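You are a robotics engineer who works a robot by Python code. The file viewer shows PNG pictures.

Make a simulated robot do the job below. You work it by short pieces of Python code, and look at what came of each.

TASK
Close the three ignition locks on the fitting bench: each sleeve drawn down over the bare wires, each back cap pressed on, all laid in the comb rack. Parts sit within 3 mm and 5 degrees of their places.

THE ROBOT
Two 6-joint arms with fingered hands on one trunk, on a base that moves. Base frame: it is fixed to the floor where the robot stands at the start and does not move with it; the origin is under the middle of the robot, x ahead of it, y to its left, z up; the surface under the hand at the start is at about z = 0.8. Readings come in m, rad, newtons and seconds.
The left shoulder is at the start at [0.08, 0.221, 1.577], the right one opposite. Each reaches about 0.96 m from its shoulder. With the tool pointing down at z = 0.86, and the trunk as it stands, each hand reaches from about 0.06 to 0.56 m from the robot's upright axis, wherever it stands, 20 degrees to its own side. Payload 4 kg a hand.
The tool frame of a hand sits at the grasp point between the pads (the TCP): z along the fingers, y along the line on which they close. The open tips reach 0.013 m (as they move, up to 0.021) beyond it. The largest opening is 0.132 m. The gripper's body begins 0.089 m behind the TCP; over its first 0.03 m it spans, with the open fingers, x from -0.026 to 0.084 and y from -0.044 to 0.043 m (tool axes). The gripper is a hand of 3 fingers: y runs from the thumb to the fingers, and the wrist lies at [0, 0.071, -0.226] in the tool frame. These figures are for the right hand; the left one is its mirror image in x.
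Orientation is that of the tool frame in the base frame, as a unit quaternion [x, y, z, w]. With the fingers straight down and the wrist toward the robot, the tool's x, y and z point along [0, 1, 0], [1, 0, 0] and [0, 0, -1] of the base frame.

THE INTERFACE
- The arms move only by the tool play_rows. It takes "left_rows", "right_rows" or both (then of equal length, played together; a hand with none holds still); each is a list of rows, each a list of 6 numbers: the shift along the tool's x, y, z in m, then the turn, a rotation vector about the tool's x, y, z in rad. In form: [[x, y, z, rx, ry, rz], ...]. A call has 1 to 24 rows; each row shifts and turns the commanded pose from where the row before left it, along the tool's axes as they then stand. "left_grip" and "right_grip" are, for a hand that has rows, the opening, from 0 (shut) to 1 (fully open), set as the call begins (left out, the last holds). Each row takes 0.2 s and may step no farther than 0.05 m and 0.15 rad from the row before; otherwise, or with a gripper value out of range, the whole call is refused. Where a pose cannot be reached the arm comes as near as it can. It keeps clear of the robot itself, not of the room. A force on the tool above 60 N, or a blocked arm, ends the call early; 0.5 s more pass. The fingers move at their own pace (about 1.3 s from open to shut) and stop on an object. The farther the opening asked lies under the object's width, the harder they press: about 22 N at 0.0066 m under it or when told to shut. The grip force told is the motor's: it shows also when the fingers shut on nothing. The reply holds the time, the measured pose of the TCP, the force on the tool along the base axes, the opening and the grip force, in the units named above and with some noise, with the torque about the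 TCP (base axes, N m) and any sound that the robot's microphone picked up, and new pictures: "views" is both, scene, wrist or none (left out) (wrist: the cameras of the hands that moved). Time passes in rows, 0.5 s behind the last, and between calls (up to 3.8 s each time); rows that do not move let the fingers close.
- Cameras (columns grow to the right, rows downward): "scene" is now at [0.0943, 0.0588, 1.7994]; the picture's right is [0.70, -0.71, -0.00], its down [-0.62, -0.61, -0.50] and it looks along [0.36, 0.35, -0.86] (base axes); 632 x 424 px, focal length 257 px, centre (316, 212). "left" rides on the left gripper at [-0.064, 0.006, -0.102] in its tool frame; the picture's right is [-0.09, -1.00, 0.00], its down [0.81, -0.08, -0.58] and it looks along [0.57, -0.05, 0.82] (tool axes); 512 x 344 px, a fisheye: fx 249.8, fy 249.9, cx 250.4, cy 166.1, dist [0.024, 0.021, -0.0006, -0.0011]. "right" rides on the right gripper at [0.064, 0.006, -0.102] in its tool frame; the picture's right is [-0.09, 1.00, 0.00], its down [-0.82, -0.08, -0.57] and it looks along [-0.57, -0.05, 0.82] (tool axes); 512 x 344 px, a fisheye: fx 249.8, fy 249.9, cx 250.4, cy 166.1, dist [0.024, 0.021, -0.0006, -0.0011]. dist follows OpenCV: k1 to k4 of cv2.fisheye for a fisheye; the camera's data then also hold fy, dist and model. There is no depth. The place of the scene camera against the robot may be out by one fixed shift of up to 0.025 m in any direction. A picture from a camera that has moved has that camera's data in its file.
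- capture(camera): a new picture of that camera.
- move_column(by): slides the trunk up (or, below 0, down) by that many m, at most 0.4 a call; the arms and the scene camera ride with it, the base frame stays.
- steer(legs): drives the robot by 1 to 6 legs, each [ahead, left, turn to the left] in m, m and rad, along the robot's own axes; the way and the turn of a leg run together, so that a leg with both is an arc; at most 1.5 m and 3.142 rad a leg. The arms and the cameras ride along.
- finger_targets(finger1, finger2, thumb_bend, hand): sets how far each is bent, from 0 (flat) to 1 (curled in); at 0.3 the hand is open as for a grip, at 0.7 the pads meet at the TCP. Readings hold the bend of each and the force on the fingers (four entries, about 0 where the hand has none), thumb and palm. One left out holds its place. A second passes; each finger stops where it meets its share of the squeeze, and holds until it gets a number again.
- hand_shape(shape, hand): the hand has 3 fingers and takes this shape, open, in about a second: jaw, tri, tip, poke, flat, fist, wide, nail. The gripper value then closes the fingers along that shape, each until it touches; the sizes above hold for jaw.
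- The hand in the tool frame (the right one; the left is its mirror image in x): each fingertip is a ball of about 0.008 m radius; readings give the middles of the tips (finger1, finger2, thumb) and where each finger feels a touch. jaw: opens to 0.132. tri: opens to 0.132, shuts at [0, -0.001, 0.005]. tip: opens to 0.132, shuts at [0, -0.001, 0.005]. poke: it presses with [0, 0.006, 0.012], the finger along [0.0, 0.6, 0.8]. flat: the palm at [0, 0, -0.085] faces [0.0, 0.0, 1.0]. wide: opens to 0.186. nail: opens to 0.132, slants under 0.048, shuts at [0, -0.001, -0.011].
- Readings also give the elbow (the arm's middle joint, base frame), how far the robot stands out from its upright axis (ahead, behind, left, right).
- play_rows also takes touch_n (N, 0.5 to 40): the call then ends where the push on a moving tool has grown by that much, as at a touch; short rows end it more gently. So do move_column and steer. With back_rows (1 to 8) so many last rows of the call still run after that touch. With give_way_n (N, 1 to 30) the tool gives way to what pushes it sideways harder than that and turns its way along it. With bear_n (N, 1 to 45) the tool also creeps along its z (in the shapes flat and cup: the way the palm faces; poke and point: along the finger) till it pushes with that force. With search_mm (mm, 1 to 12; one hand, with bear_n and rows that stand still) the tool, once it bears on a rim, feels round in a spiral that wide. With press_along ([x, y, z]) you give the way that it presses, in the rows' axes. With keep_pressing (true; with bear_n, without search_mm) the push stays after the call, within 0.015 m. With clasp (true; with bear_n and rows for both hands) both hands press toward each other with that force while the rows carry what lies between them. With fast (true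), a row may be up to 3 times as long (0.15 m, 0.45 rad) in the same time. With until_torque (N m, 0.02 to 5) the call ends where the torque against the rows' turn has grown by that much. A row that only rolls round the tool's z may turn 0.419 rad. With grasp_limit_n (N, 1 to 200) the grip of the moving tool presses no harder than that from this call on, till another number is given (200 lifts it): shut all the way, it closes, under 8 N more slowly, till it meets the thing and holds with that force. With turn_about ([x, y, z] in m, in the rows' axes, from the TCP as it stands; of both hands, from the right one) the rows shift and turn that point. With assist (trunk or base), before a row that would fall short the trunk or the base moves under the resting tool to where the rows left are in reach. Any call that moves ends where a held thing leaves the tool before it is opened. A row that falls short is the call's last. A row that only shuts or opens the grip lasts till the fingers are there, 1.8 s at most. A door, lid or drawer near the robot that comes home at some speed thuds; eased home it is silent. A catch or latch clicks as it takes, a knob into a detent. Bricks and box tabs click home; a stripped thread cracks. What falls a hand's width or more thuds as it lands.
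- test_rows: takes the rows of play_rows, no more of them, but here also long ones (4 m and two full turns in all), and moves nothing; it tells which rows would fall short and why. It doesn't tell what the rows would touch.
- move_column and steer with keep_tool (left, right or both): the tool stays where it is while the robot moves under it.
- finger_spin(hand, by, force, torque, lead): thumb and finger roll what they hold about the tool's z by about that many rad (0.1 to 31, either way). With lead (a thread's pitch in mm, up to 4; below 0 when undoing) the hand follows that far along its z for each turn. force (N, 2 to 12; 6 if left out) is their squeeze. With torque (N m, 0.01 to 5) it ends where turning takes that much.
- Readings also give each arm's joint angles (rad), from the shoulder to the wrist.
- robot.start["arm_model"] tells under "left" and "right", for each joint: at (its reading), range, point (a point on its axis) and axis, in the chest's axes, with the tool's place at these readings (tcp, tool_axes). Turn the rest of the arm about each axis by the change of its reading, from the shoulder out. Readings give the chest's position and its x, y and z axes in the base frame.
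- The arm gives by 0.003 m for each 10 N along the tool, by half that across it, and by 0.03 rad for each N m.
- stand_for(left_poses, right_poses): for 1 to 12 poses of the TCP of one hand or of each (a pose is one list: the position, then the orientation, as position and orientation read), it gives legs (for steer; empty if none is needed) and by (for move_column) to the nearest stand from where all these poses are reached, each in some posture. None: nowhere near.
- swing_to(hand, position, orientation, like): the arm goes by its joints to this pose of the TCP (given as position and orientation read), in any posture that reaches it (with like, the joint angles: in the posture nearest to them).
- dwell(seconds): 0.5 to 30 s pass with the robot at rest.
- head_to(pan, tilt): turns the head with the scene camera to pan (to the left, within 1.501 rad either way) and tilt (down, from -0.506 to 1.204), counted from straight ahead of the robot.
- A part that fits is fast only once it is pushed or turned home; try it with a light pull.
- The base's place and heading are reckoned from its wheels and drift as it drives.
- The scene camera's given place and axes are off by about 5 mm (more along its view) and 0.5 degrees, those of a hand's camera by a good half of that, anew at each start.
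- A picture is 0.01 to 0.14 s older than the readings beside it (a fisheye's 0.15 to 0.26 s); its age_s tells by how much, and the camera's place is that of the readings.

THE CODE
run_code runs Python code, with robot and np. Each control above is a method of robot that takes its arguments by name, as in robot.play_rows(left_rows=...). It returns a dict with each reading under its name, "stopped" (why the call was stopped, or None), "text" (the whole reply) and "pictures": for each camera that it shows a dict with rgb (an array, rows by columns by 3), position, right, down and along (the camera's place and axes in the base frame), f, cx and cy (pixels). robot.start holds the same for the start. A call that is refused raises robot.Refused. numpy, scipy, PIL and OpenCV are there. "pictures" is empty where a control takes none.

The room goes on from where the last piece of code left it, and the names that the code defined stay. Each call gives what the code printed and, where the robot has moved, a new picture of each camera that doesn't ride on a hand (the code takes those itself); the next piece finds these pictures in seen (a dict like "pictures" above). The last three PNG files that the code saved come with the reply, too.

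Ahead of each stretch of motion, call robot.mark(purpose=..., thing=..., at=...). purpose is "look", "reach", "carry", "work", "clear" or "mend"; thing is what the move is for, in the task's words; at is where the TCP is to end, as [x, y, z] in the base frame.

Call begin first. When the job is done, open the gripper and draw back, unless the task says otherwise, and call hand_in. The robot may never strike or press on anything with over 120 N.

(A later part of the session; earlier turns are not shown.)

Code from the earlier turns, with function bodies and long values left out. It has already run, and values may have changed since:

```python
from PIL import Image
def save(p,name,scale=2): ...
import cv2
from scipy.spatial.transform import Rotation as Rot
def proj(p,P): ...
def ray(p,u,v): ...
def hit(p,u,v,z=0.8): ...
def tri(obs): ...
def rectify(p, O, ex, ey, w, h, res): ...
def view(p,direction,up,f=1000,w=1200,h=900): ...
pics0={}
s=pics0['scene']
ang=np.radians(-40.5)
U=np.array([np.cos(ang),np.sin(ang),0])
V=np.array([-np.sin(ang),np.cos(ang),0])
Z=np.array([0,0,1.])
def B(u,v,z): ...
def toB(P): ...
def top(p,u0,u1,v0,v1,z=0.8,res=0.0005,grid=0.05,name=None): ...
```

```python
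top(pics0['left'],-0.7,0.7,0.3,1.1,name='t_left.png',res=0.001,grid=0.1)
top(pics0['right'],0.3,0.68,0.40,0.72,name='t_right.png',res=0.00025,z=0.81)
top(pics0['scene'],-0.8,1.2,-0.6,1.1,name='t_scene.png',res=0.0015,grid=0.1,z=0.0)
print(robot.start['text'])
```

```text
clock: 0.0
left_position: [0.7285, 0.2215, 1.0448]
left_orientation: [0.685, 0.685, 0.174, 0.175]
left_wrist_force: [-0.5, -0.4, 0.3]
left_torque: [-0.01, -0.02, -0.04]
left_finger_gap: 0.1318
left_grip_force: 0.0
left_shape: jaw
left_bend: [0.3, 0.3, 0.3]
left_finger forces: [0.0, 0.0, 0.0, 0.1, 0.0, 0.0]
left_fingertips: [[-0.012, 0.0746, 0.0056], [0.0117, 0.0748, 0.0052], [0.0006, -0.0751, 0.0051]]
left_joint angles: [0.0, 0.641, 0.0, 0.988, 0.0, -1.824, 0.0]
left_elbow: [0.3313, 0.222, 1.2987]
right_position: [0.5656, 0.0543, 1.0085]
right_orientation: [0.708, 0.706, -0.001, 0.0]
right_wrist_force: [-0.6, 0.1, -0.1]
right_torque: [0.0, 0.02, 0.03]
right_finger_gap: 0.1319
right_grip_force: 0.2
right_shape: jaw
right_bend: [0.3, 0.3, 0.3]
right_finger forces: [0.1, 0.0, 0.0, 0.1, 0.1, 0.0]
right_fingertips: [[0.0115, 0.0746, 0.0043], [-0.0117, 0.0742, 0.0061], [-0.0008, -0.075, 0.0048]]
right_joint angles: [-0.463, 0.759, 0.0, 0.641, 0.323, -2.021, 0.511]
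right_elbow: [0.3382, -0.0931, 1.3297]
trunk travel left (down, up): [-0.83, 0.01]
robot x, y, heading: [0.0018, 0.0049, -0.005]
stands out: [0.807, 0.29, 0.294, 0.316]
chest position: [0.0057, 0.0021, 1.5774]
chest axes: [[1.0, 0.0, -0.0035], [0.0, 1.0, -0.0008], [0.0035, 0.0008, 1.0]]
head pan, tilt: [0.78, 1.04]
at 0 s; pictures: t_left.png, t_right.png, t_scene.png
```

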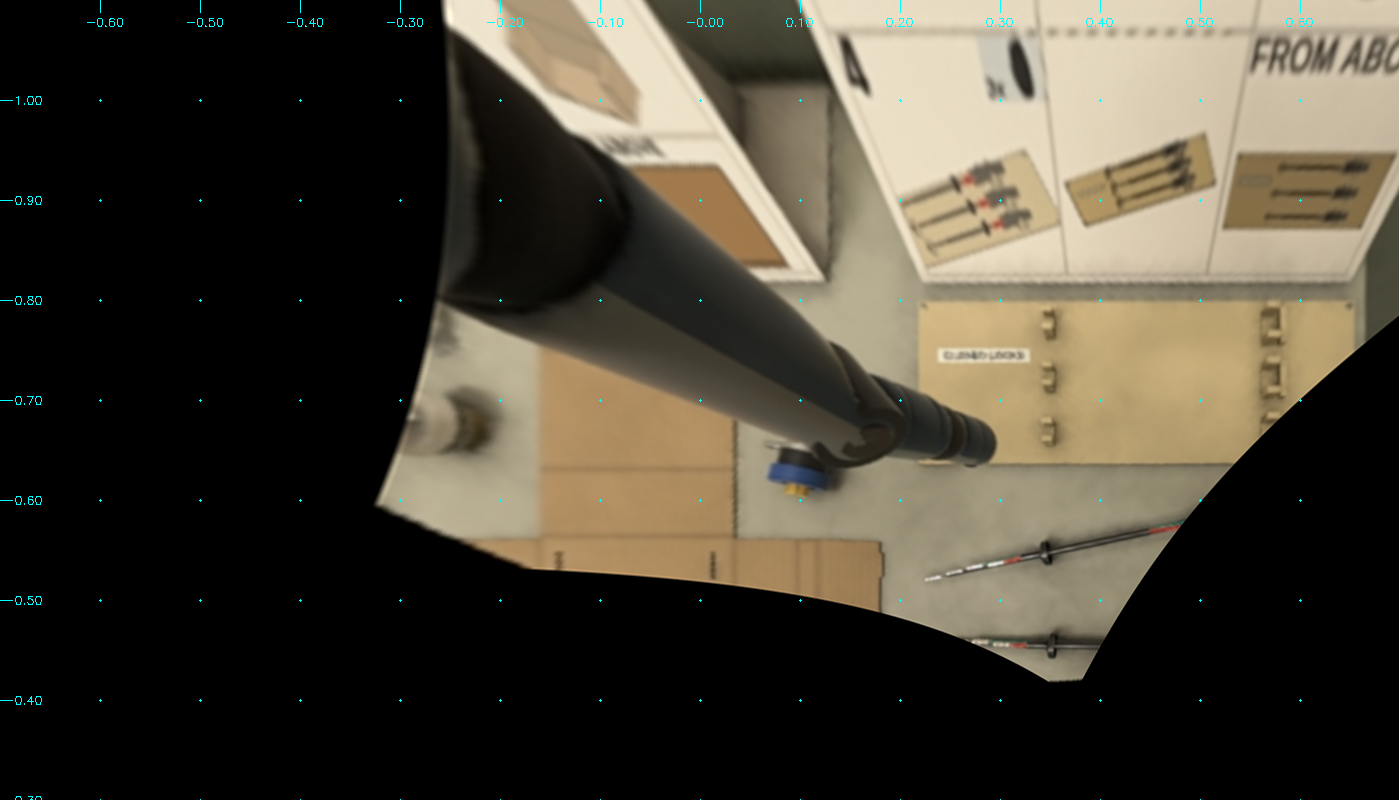

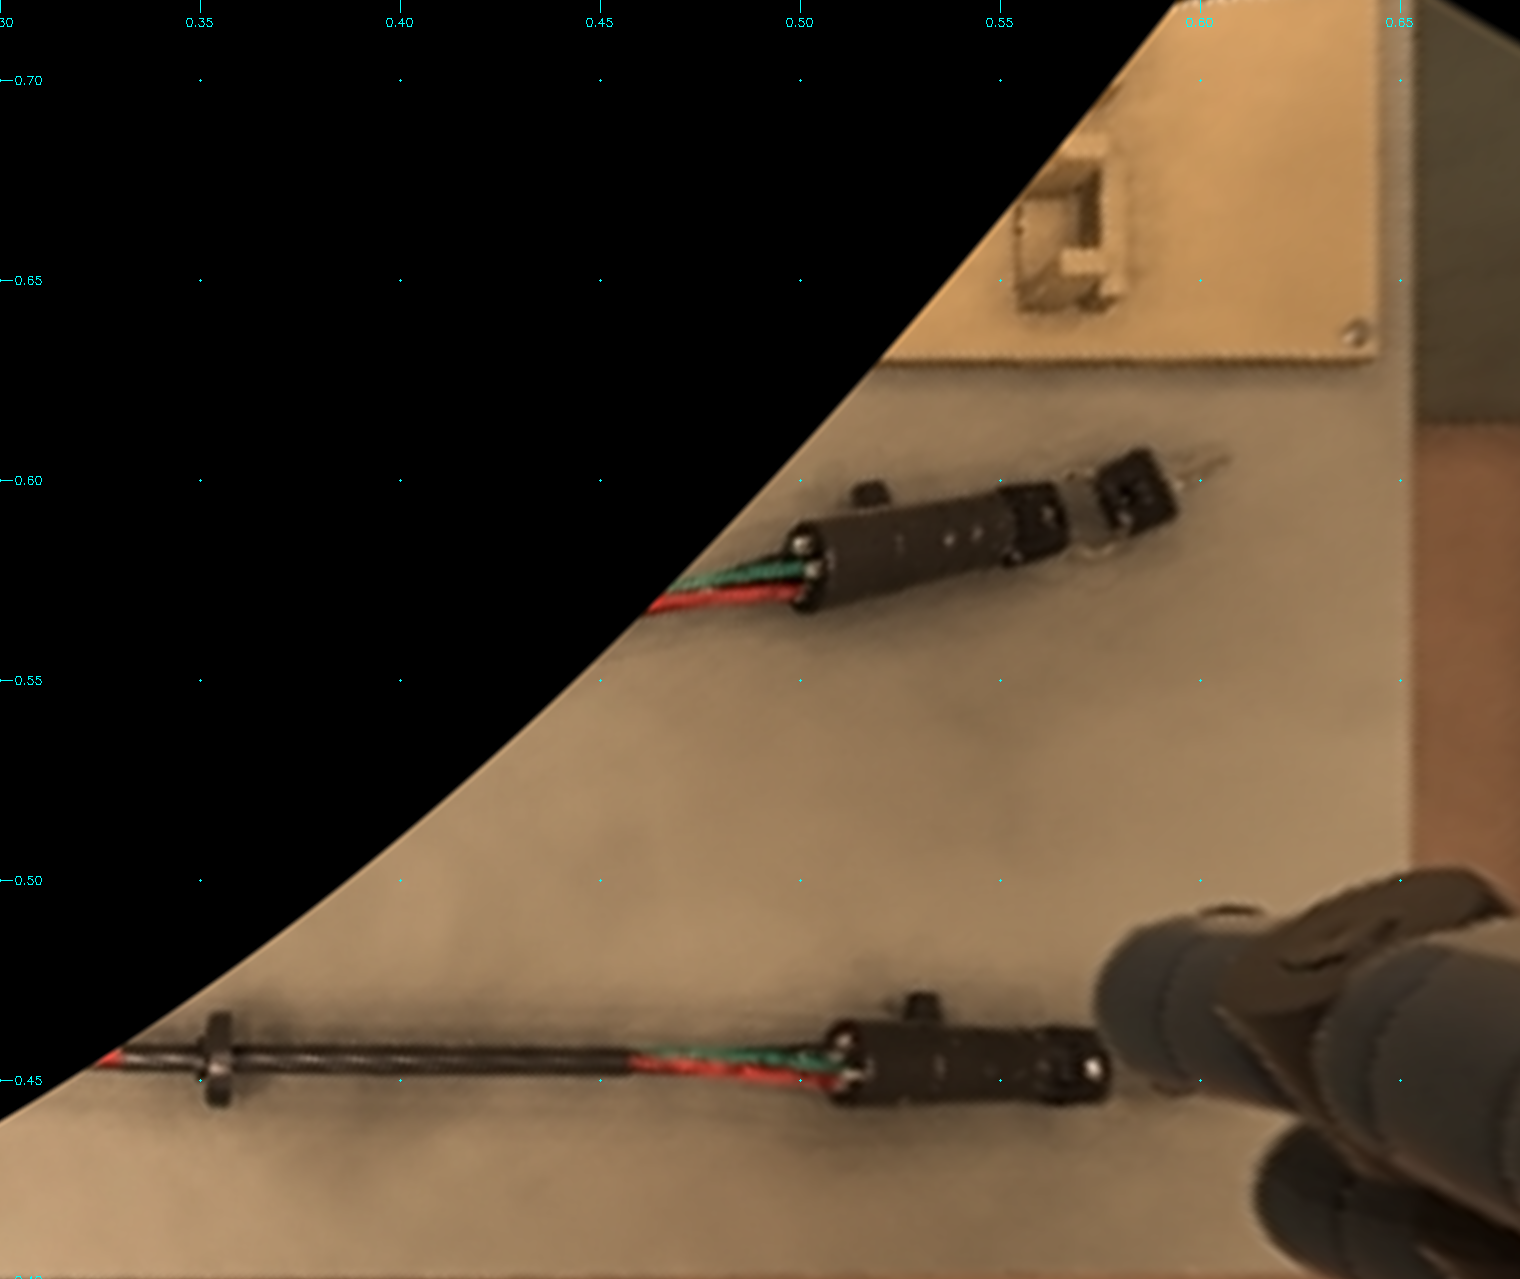

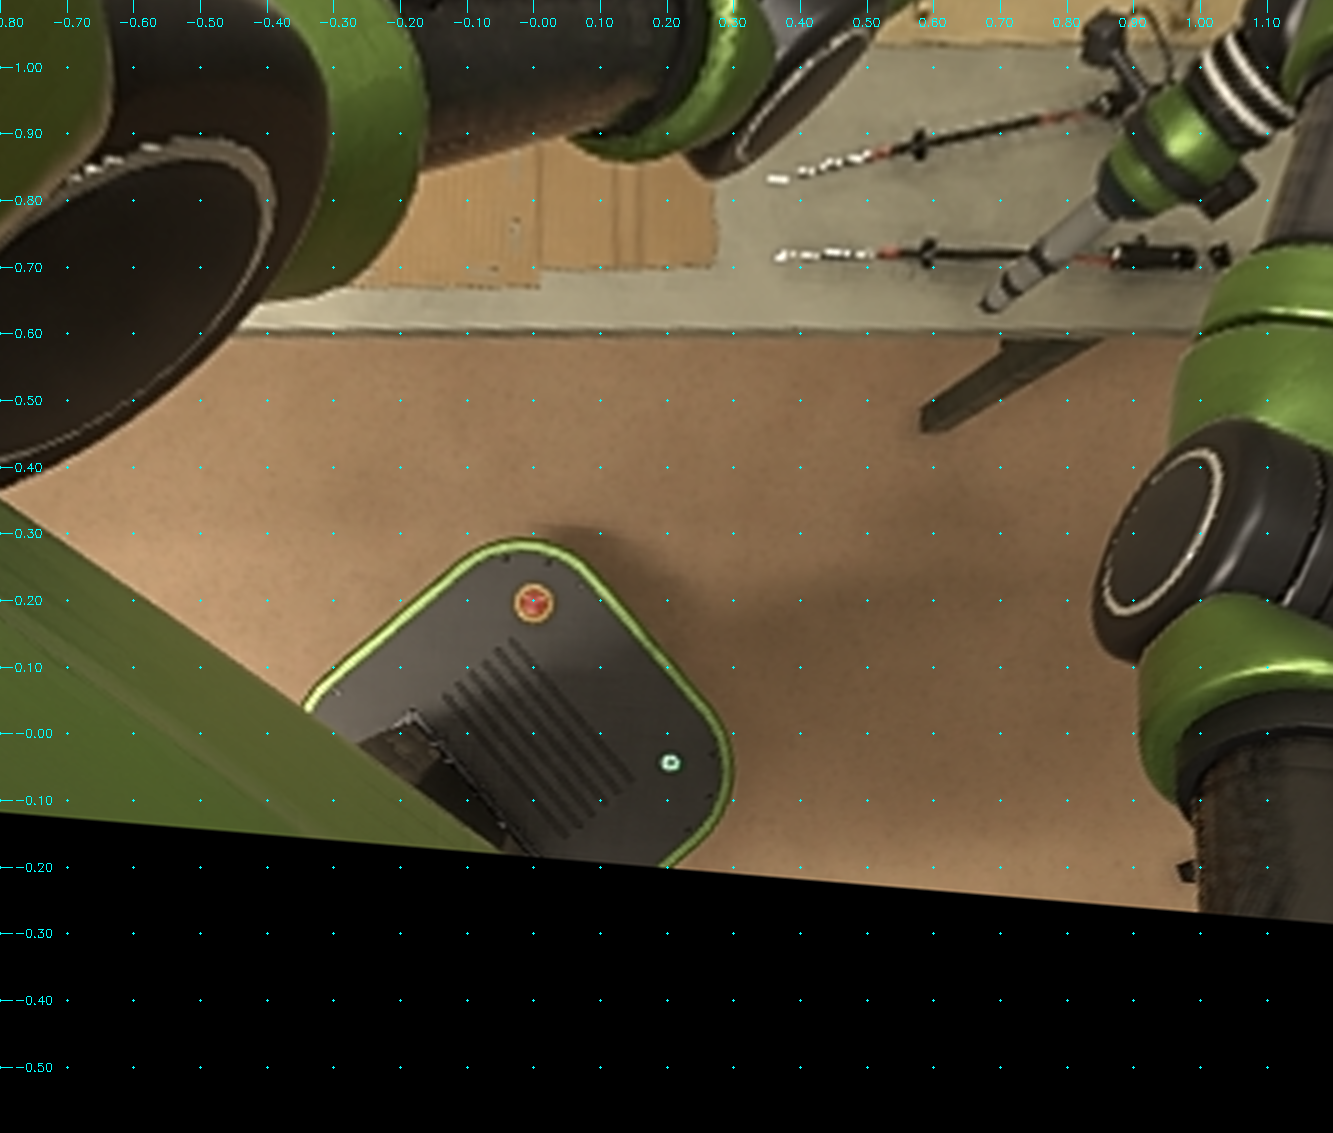

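```python
from scipy.optimize import least_squares
AM=robot.start['arm_model']
def fk(side,q,full=False):
    m=AM[side]; R=np.eye(3); t=np.zeros(3); pts=[]
    for i in range(7):
        a=np.array(m['axis'][i]); p=np.array(m['point'][i])
        pts.append(R@p+t)
        if np.linalg.norm(a)<0.5: continue
        Ri=Rot.from_rotvec(a/np.linalg.norm(a)*(q[i]-m['at'][i])).as_matrix()
        t=R@(p-Ri@p)+t; R=R@Ri
    P=R@np.array(m['tcp'])+t; M=R@np.array(m['tool_axes']).T
    return (P,M,pts) if full else (P,M)
idx=[0,1,3,4,5,6]
def ik(side,P,M,q0):
    rg=np.array(AM[side]['range'])[idx]
    def f(x):
        q=np.zeros(7); q[idx]=x; p,m=fk(side,q)
        return np.r_[p-P,0.3*Rot.from_matrix(m@M.T).as_rotvec()]
    x0=np.clip(np.array(q0)[idx],rg[:,0]+1e-3,rg[:,1]-1e-3)
    r=least_squares(f,x0,bounds=(rg[:,0],rg[:,1]),max_nfev=60)
    q=np.zeros(7); q[idx]=r.x
    return q,np.linalg.norm(r.fun)
def Rz(a): return Rot.from_rotvec([0,0,a]).as_matrix()
def ori(yaw=0,tilt=0,flip=True,roll=0):
    # yaw: lock axis vs U (deg, ccw); tilt>0: fingers point toward +axis (wrist toward -axis)
    a=Rz(np.radians(yaw))@U; n=Rz(np.radians(yaw))@V
    M=np.stack([a,-n,-Z],1) if flip else np.stack([-a,n,-Z],1)
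    M=Rot.from_rotvec(-n*np.radians(tilt)).as_matrix()@M
    M=Rot.from_rotvec(a*np.radians(roll)).as_matrix()@M
    return M
def chest(ub,vb,dz,yaw=0):
    R=Rz(ang+np.pi/2+np.radians(yaw)); return B(ub,vb,1.5774+dz)+R@[0.004,0,0],R
def solve(side,P,M,ch,q0):
    c,R=ch; return ik(side,R.T@(P-c),R.T@M,q0)
np.set_printoptions(precision=3,suppress=True,linewidth=160)
print(ori(0,30)[:,2]@U)
for (ub,vb,dz) in [(0.46,0.10,-0.10),(0.46,0.10,-0.2),(0.46,0.05,-0.2)]:
    ch=chest(ub,vb,dz); print('stand',ub,vb,dz)
    for (u,v,z,yaw) in [(0.535,0.453,0.815,0),(0.525,0.585,0.815,11),(0.545,0.775,0.82,0),(0.545,0.775,0.9,0)]:
        for flip in [True,False]:
            q,e=solve('right',B(u,v,z),ori(yaw,0,flip),ch,[-.3,.6,0,.8,0,-1.6,-2.7 if flip else 0.3]); print(' R',u,v,z,flip,q,round(e,4))
    for (u,v,z,yaw) in [(0.33,0.455,0.815,0),(0.48,0.455,0.815,0),(0.33,0.545,0.815,11),(0.48,0.575,0.815,11),(0.45,0.775,0.82,0)]:
        for flip,t in [(True,25),(False,45)]:
            q,e=solve('left',B(u,v,z),ori(yaw,t,flip),ch,[-.3,.6,0,.8,0,-1.6,-2.7 if flip else 0.3]); print(' L',u,v,z,flip,q,round(e,4))
```

```text
0.49999999999999994
stand 0.46 0.1 -0.1
 R 0.535 0.453 0.815 True [-0.628 -0.333  0.     1.807 -0.485 -0.94  -2.332] 0.0
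 R 0.535 0.453 0.815 False [-0.425 -0.035  0.     1.479  0.3   -2.007  0.49 ] 0.0324
 R 0.525 0.585 0.815 True [-0.403 -0.03   0.     1.53  -0.184 -0.825 -2.852] 0.0
 R 0.525 0.585 0.815 False [-0.346  0.417  0.     0.903  0.11  -2.007  0.167] 0.0124
 R 0.545 0.775 0.82 True [-0.255  0.534  0.     0.759 -0.278 -0.633 -2.718] 0.0
 R 0.545 0.775 0.82 False [-0.204  0.888  0.     0.211  0.131 -1.655  0.176] 0.0688
 R 0.545 0.775 0.9 True [-0.255  0.458  0.     1.124 -0.207 -0.913 -2.817] 0.0
 R 0.545 0.775 0.9 False [-0.203  0.984  0.     0.211  0.135 -1.812  0.193] 0.0363
 L 0.33 0.455 0.815 True [-0.114 -0.446  0.     1.841  0.305 -0.665 -3.002] 0.0256
 L 0.33 0.455 0.815 False [ 0.168 -0.02   0.     1.235  0.528 -2.007 -0.425] 0.0425
 L 0.48 0.455 0.815 True [-0.616 -0.319  0.     1.732 -0.181 -0.626 -2.26 ] 0.0
 L 0.48 0.455 0.815 False [-0.229 -0.005  0.     1.301  0.799 -1.917 -0.038] 0.0
 L 0.33 0.545 0.815 True [-0.036 -0.249  0.     1.675  0.282 -0.66  -2.906] 0.0
 L 0.33 0.545 0.815 False [ 0.191  0.165  0.     1.075  0.65  -2.007 -0.255] 0.008
 L 0.48 0.575 0.815 True [-0.48  -0.068  0.     1.506 -0.238 -0.662 -2.18 ] 0.0
 L 0.48 0.575 0.815 False [-0.16   0.252  0.     0.974  0.844 -1.784 -0.008] 0.0
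 L 0.45 0.775 0.82 True [-0.224  0.54   0.     0.689  0.358 -0.471 -3.002] 0.0055
 L 0.45 0.775 0.82 False [-0.089  0.816  0.     0.211  0.65  -1.627 -0.299] 0.0907
stand 0.46 0.1 -0.2
 R 0.535 0.453 0.815 True [-0.627 -0.349  0.     2.111 -0.416 -1.199 -2.475] 0.0
 R 0.535 0.453 0.815 False [-0.48  -0.186  0.     1.833  0.343 -2.007  0.619] 0.0975
 R 0.525 0.585 0.815 True [-0.403 -0.039  0.     1.831 -0.151 -1.113 -2.911] 0.0
 R 0.525 0.585 0.815 False [-0.345  0.839  0.     0.309  0.107 -2.007  0.156] 0.0894
 R 0.545 0.775 0.82 True [-0.255  0.454  0.     1.189 -0.198 -0.973 -2.832] 0.0
 R 0.545 0.775 0.82 False [-0.203  1.009  0.     0.211  0.136 -1.85   0.198] 0.0291
 R 0.545 0.775 0.9 True [-0.255  0.472  0.     1.393 -0.176 -1.192 -2.879] 0.0
 R 0.545 0.775 0.9 False [-0.203  1.112  0.     0.211  0.143 -2.002  0.217] 0.0042
 L 0.33 0.455 0.815 True [-0.048 -0.48   0.     2.148  0.327 -0.947 -3.002] 0.0141
 L 0.33 0.455 0.815 False [ 0.073 -0.236  0.     1.718  0.684 -2.007 -0.146] 0.1028
 L 0.48 0.455 0.815 True [-0.615 -0.352  0.     2.05  -0.133 -0.907 -2.326] 0.0
 L 0.48 0.455 0.815 False [-0.267 -0.108  0.     1.681  0.907 -2.007  0.218] 0.0263
 L 0.33 0.545 0.815 True [-0.036 -0.277  0.     1.992  0.213 -0.94  -2.808] 0.0
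 L 0.33 0.545 0.815 False [ 0.128 -0.005  0.     1.508  0.795 -2.007  0.001] 0.0711
 L 0.48 0.575 0.815 True [-0.479 -0.093  0.     1.825 -0.179 -0.949 -2.265] 0.0
 L 0.48 0.575 0.815 False [-0.159  0.162  0.     1.399  0.932 -1.998  0.266] 0.0
 L 0.45 0.775 0.82 True [-0.215  0.441  0.     1.146  0.249 -0.818 -2.862] 0.0
 L 0.45 0.775 0.82 False [-0.08   0.926  0.     0.211  0.669 -1.802 -0.25 ] 0.0457
stand 0.46 0.05 -0.2
 R 0.535 0.453 0.815 True [-0.526 -0.234  0.     2.019 -0.355 -1.184 -2.583] 0.0
 R 0.535 0.453 0.815 False [-0.412 -0.037  0.     1.662  0.304 -2.007  0.538] 0.1023
 R 0.525 0.585 0.815 True [-0.356  0.084  0.     1.691 -0.118 -1.09  -2.961] 0.0
 R 0.525 0.585 0.815 False [-0.314  0.845  0.     0.37   0.087 -2.007  0.128] 0.0569
 R 0.545 0.775 0.82 True [-0.234  0.627  0.     0.901 -0.199 -0.856 -2.83 ] 0.0
 R 0.545 0.775 0.82 False [-0.189  1.032  0.     0.211  0.126 -1.804  0.182] 0.0643
 R 0.545 0.775 0.9 True [-0.234  0.618  0.     1.149 -0.169 -1.092 -2.883] 0.0
 R 0.545 0.775 0.9 False [-0.189  1.132  0.     0.211  0.132 -1.95   0.199] 0.0405
 L 0.33 0.455 0.815 True [-0.031 -0.341  0.     2.054  0.333 -0.996 -3.002] 0.0131
 L 0.33 0.455 0.815 False [ 0.085 -0.074  0.     1.54   0.69  -2.007 -0.168] 0.1024
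 L 0.48 0.455 0.815 True [-0.517 -0.237  0.     1.959 -0.043 -0.922 -2.452] 0.0
 L 0.48 0.455 0.815 False [-0.235  0.022  0.     1.532  0.891 -2.007  0.18 ] 0.0314
 L 0.33 0.545 0.815 True [-0.03  -0.143  0.     1.873  0.216 -0.956 -2.811] 0.0
 L 0.33 0.545 0.815 False [ 0.13   0.177  0.     1.28   0.784 -2.007 -0.04 ] 0.0631
 L 0.48 0.575 0.815 True [-0.42   0.027  0.     1.696 -0.129 -0.931 -2.334] 0.0
 L 0.48 0.575 0.815 False [-0.143  0.309  0.     1.199  0.908 -1.978  0.208] 0.0
 L 0.45 0.775 0.82 True [-0.197  0.623  0.     0.844  0.301 -0.708 -2.934] 0.0
 L 0.45 0.775 0.82 False [-0.078  0.954  0.     0.211  0.67  -1.758 -0.227] 0.08
at 0 s; pictures: none, as the robot has not moved
```

```python
for n,a,b in [('TL',(1026/3,367/3),(378/2,672/2)),('TR',(1323/3,352/3),(48/2,262/2)),('BL',(1029/3,566/3),(632/2,437/2))]:
    X,e=tri([(pics0['scene'],*a),(pics0['left'],*b)]); print(n,toB(X),e)
# table height from two hand cameras: cap of lock 1, and rack
X,e=tri([(pics0['left'],973/2,72/2),(pics0['right'],493/2,30/2)]); print(toB(X),e)
```

```text
TL [0.217 0.965 1.058] [array([ 0.8, -1.1]), array([ 3.4, -0.2])]
TR [0.627 0.939 1.07 ] [array([0.6, 0.1]), array([0.8, 1.2])]
BL [0.221 0.813 0.795] [array([-0. , -1.3]), array([ 2.8, -1.8])]
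[0.354 0.455 0.803] [array([ 0. , -1.5]), array([-0.6, -1.3])]
at 0 s; pictures: none, as the robot has not moved
```

```python
robot.mark(purpose="look",thing="third ignition lock on the fitting bench",at=[0.326,0.465,1.008])
r=robot.steer(legs=[[0,0,np.radians(49.5)+0.005]])
print(r['text'])
def cap(c,n=5):
    L=[robot.capture(camera=c)['pictures'][c] for i in range(n)]
    p=dict(L[-1]); p['rgb']=np.mean([q['rgb'] for q in L],0).astype(np.uint8)
    for k in ['position','right','down','along']: p[k]=np.mean([q[k] for q in L],0)
    return p
pics1={c:cap(c) for c in ['scene','left','right']}
for c in pics1: save(pics1[c],c+'.png',2)
```

```text
clock: 2.8
left_position: [0.2938, 0.701, 1.0457]
left_orientation: [0.327, 0.912, 0.232, 0.084]
left_wrist_force: [0.7, 0.1, 0.2]
left_torque: [0.02, -0.02, -0.01]
left_finger_gap: 0.1318
left_grip_force: 0.1
left_shape: jaw
left_bend: [0.3, 0.3, 0.3]
left_finger forces: [0.0, 0.0, 0.0, 0.1, 0.0, 0.0]
left_fingertips: [[-0.012, 0.0746, 0.0056], [0.0117, 0.0748, 0.0052], [0.0006, -0.0751, 0.0051]]
left_joint angles: [0.0, 0.641, 0.0, 0.986, 0.002, -1.824, 0.0]
left_elbow: [0.0402, 0.4006, 1.299]
right_position: [0.3172, 0.4706, 1.0085]
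right_orientation: [0.339, 0.941, -0.001, 0.0]
right_wrist_force: [0.1, 0.3, 0.1]
right_torque: [0.01, -0.02, 0.0]
right_finger_gap: 0.1319
right_grip_force: 0.1
right_shape: jaw
right_bend: [0.3, 0.3, 0.3]
right_finger forces: [0.0, 0.0, 0.1, 0.0, 0.1, 0.1]
right_fingertips: [[0.0115, 0.0746, 0.0043], [-0.0117, 0.0742, 0.0061], [-0.0008, -0.075, 0.0048]]
right_joint angles: [-0.463, 0.761, 0.0, 0.641, 0.323, -2.023, 0.511]
right_elbow: [0.2857, 0.2012, 1.3304]
trunk travel left (down, up): [-0.83, 0.01]
robot x, y, heading: [0.0004, -0.0004, 0.881]
stands out: [0.807, 0.29, 0.293, 0.316]
chest position: [0.0033, 0.0042, 1.5778]
chest axes: [[0.6371, 0.7708, -0.0036], [-0.7708, 0.6371, -0.0003], [0.0021, 0.003, 1.0]]
head pan, tilt: [0.78, 1.04]
at 3 s; pictures: scene, scene.png, left.png, right.png
```

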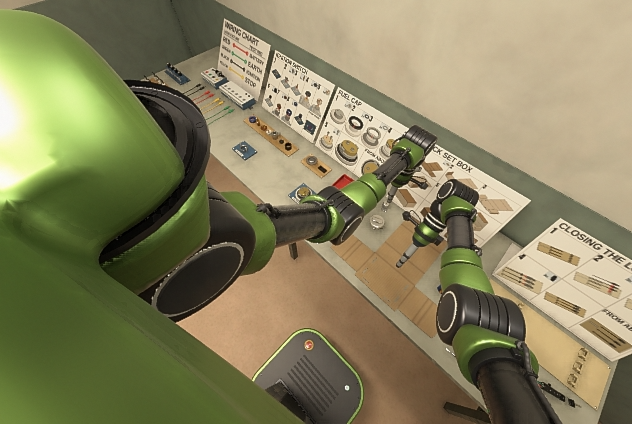

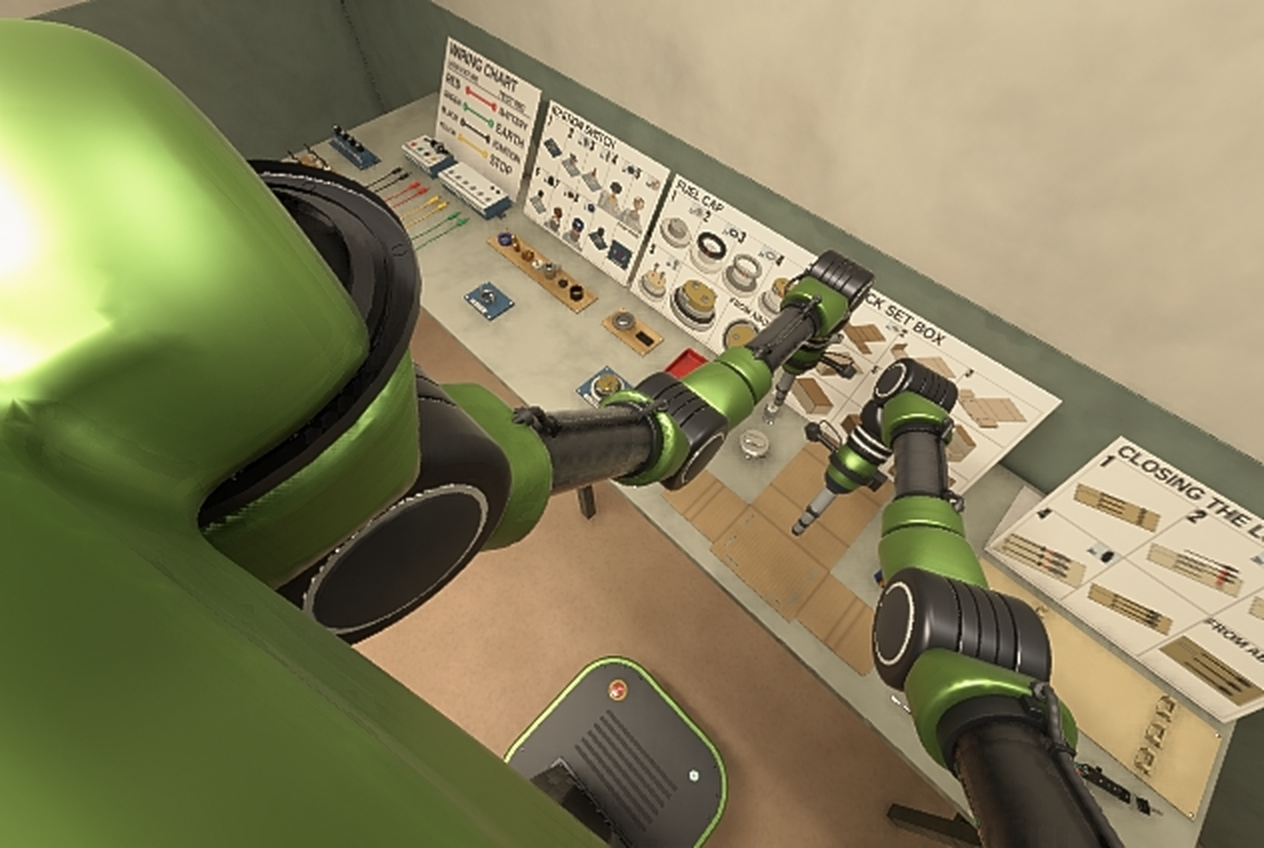

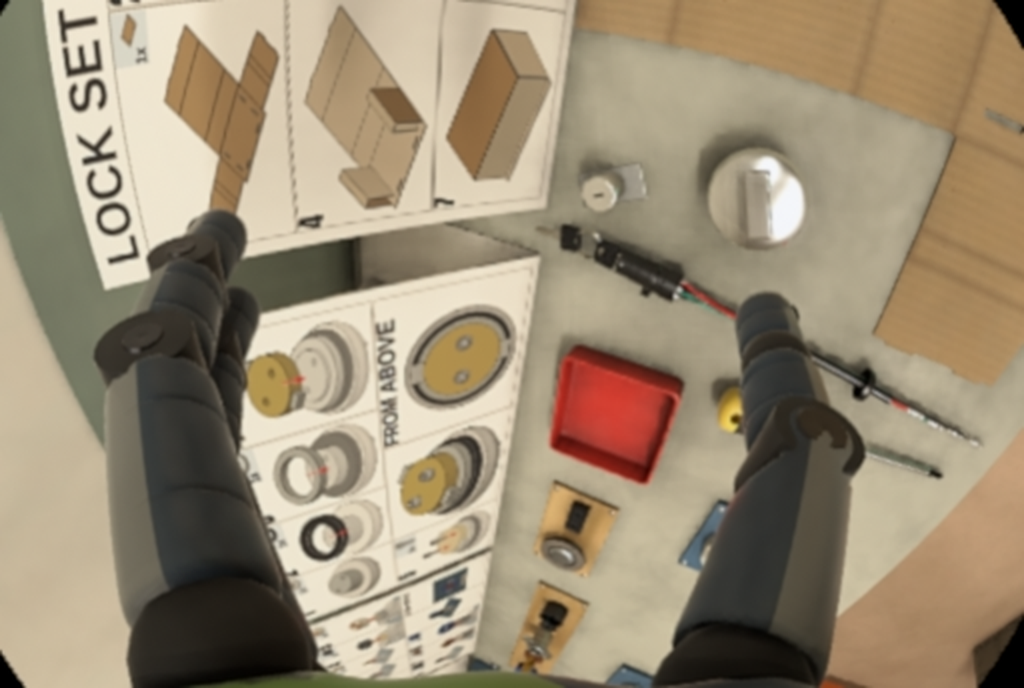

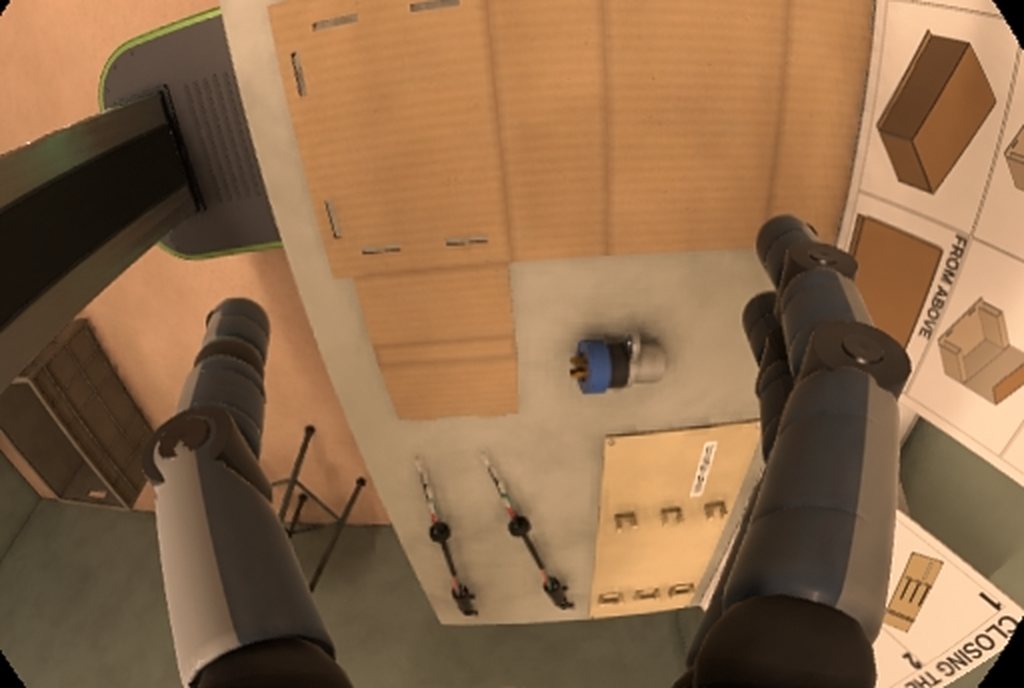

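```python
top(pics1['left'],-0.65,-0.1,0.36,0.88,name='t_left.png',res=0.0004,z=0.805)
top(pics1['right'],-0.1,0.7,0.36,0.88,name='t_right.png',res=0.0006,z=0.80)
Image.fromarray(view(pics1['scene'],ray(pics1['scene'],575,290),[0,0,1],f=1800,w=1200,h=900)).save('card.png')
```

```text
at 3 s; pictures: t_left.png, t_right.png, card.png
```

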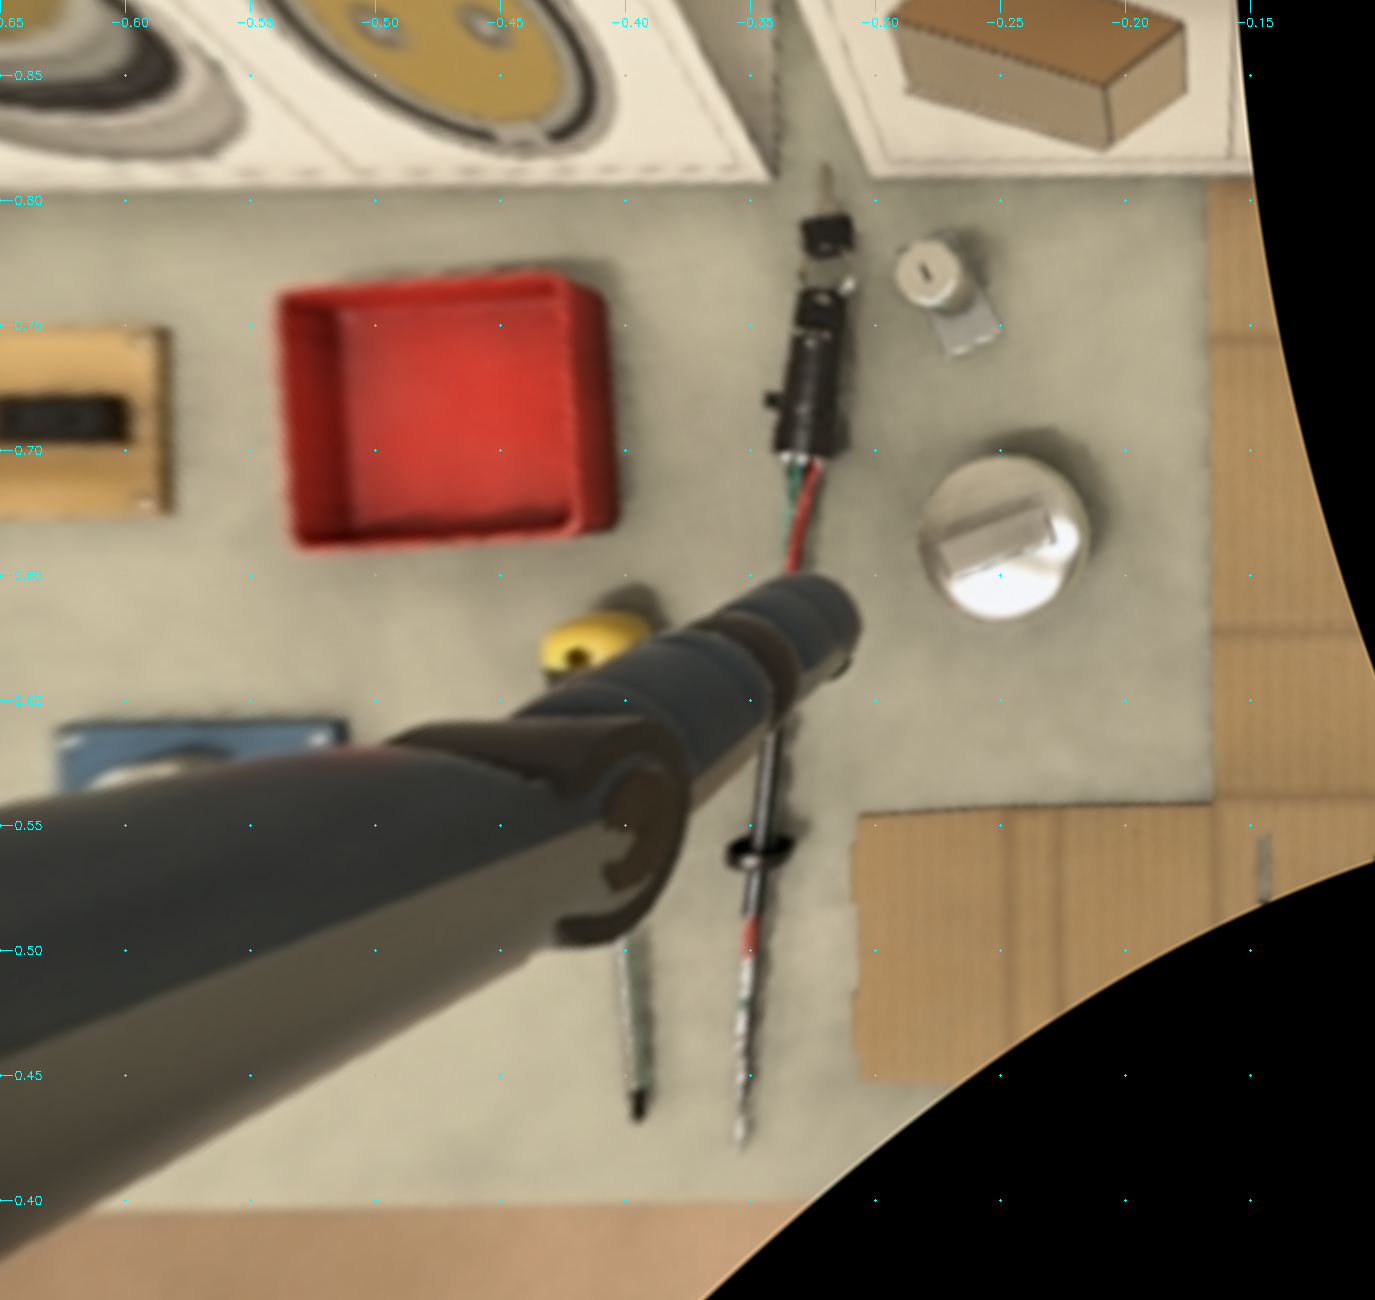

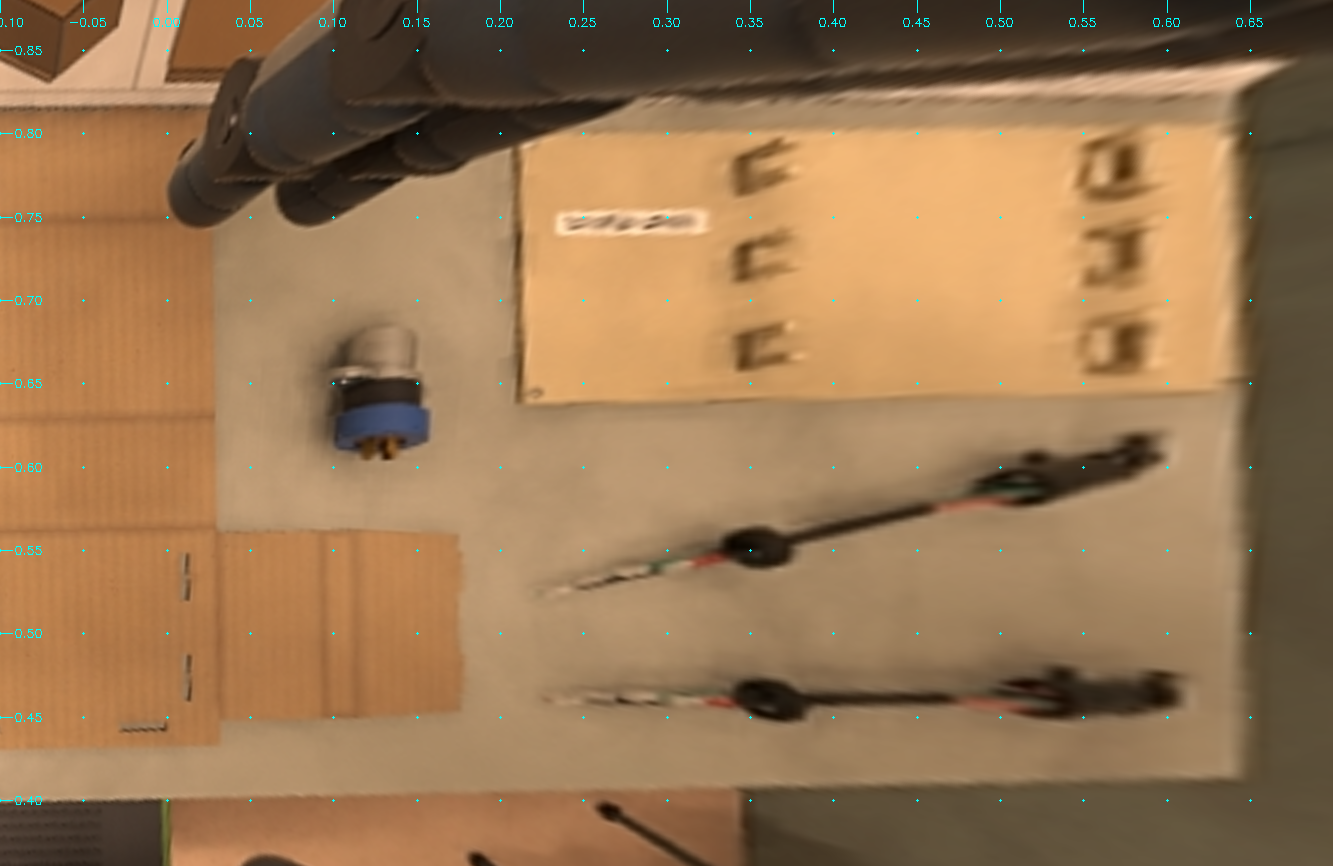

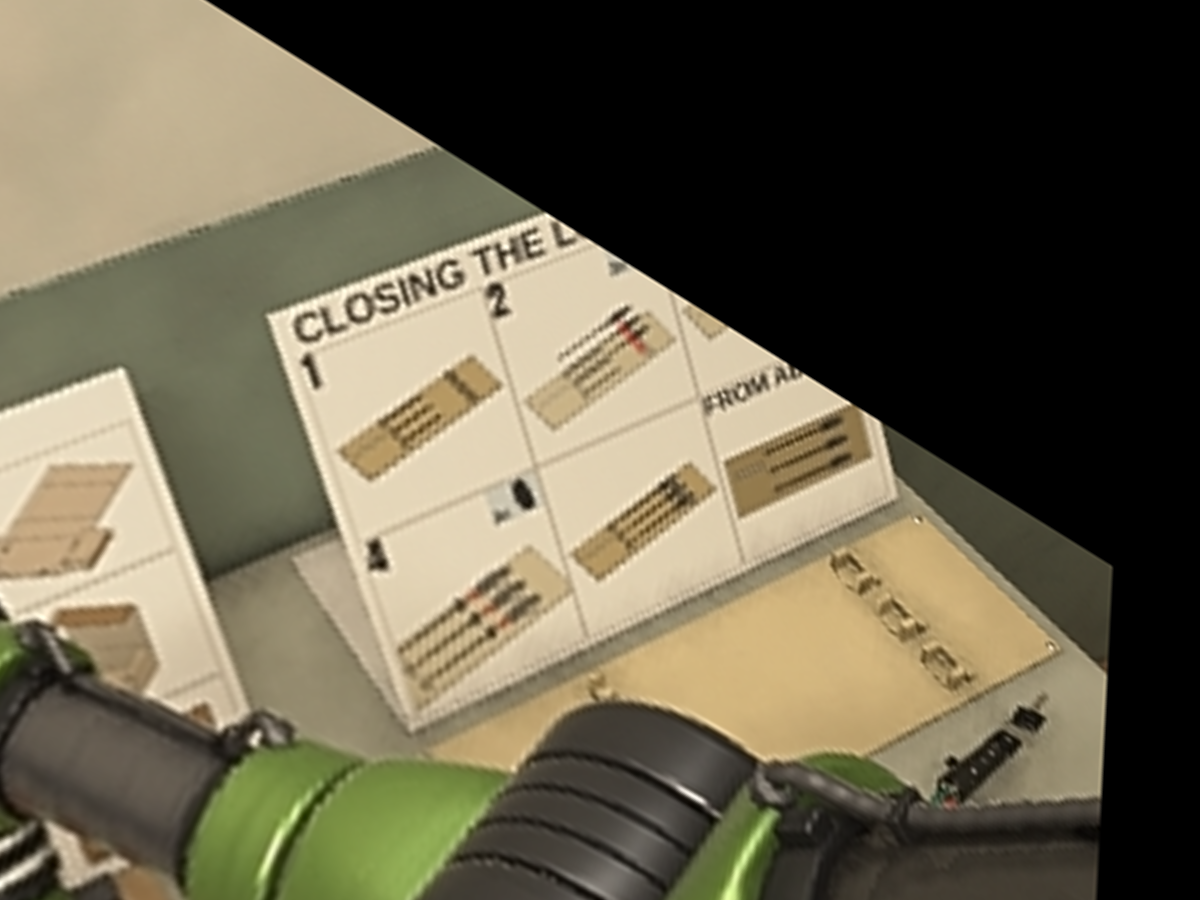

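```python
def crop(p,u0,v0,u1,v1,s=10,name=None,gam=1.0):
    a=p['rgb'][v0:v1,u0:u1]
    a=(255*(a/255.)**gam).astype(np.uint8)
    im=cv2.resize(a,None,fx=s,fy=s,interpolation=cv2.INTER_CUBIC)
    for u in range((u0//10+1)*10,u1,10):
        x=int((u-u0+0.5)*s); cv2.line(im,(x,0),(x,8),(0,255,255),1); cv2.putText(im,str(u),(x-12,20),0,0.4,(0,255,255),1)
    for v in range((v0//10+1)*10,v1,10):
        y=int((v-v0+0.5)*s); cv2.line(im,(0,y),(8,y),(0,255,255),1); cv2.putText(im,str(v),(10,y+4),0,0.4,(0,255,255),1)
    if name: Image.fromarray(im).save(name)
    return im
crop(pics0['left'],120,0,275,125,9,'a.png')
crop(pics0['right'],380,0,512,80,11,'b.png',0.7)
# card plane rectification
BL=B(0.222,0.818,0.803); up=B(0,0.14,0.262); up/=np.linalg.norm(up)
im=rectify(pics0['left'],BL+up*0.14,U,-up,0.44,0.15,0.00028); Image.fromarray(im).save('card.png')
```

```text
at 3 s; pictures: a.png, b.png, card.png
```

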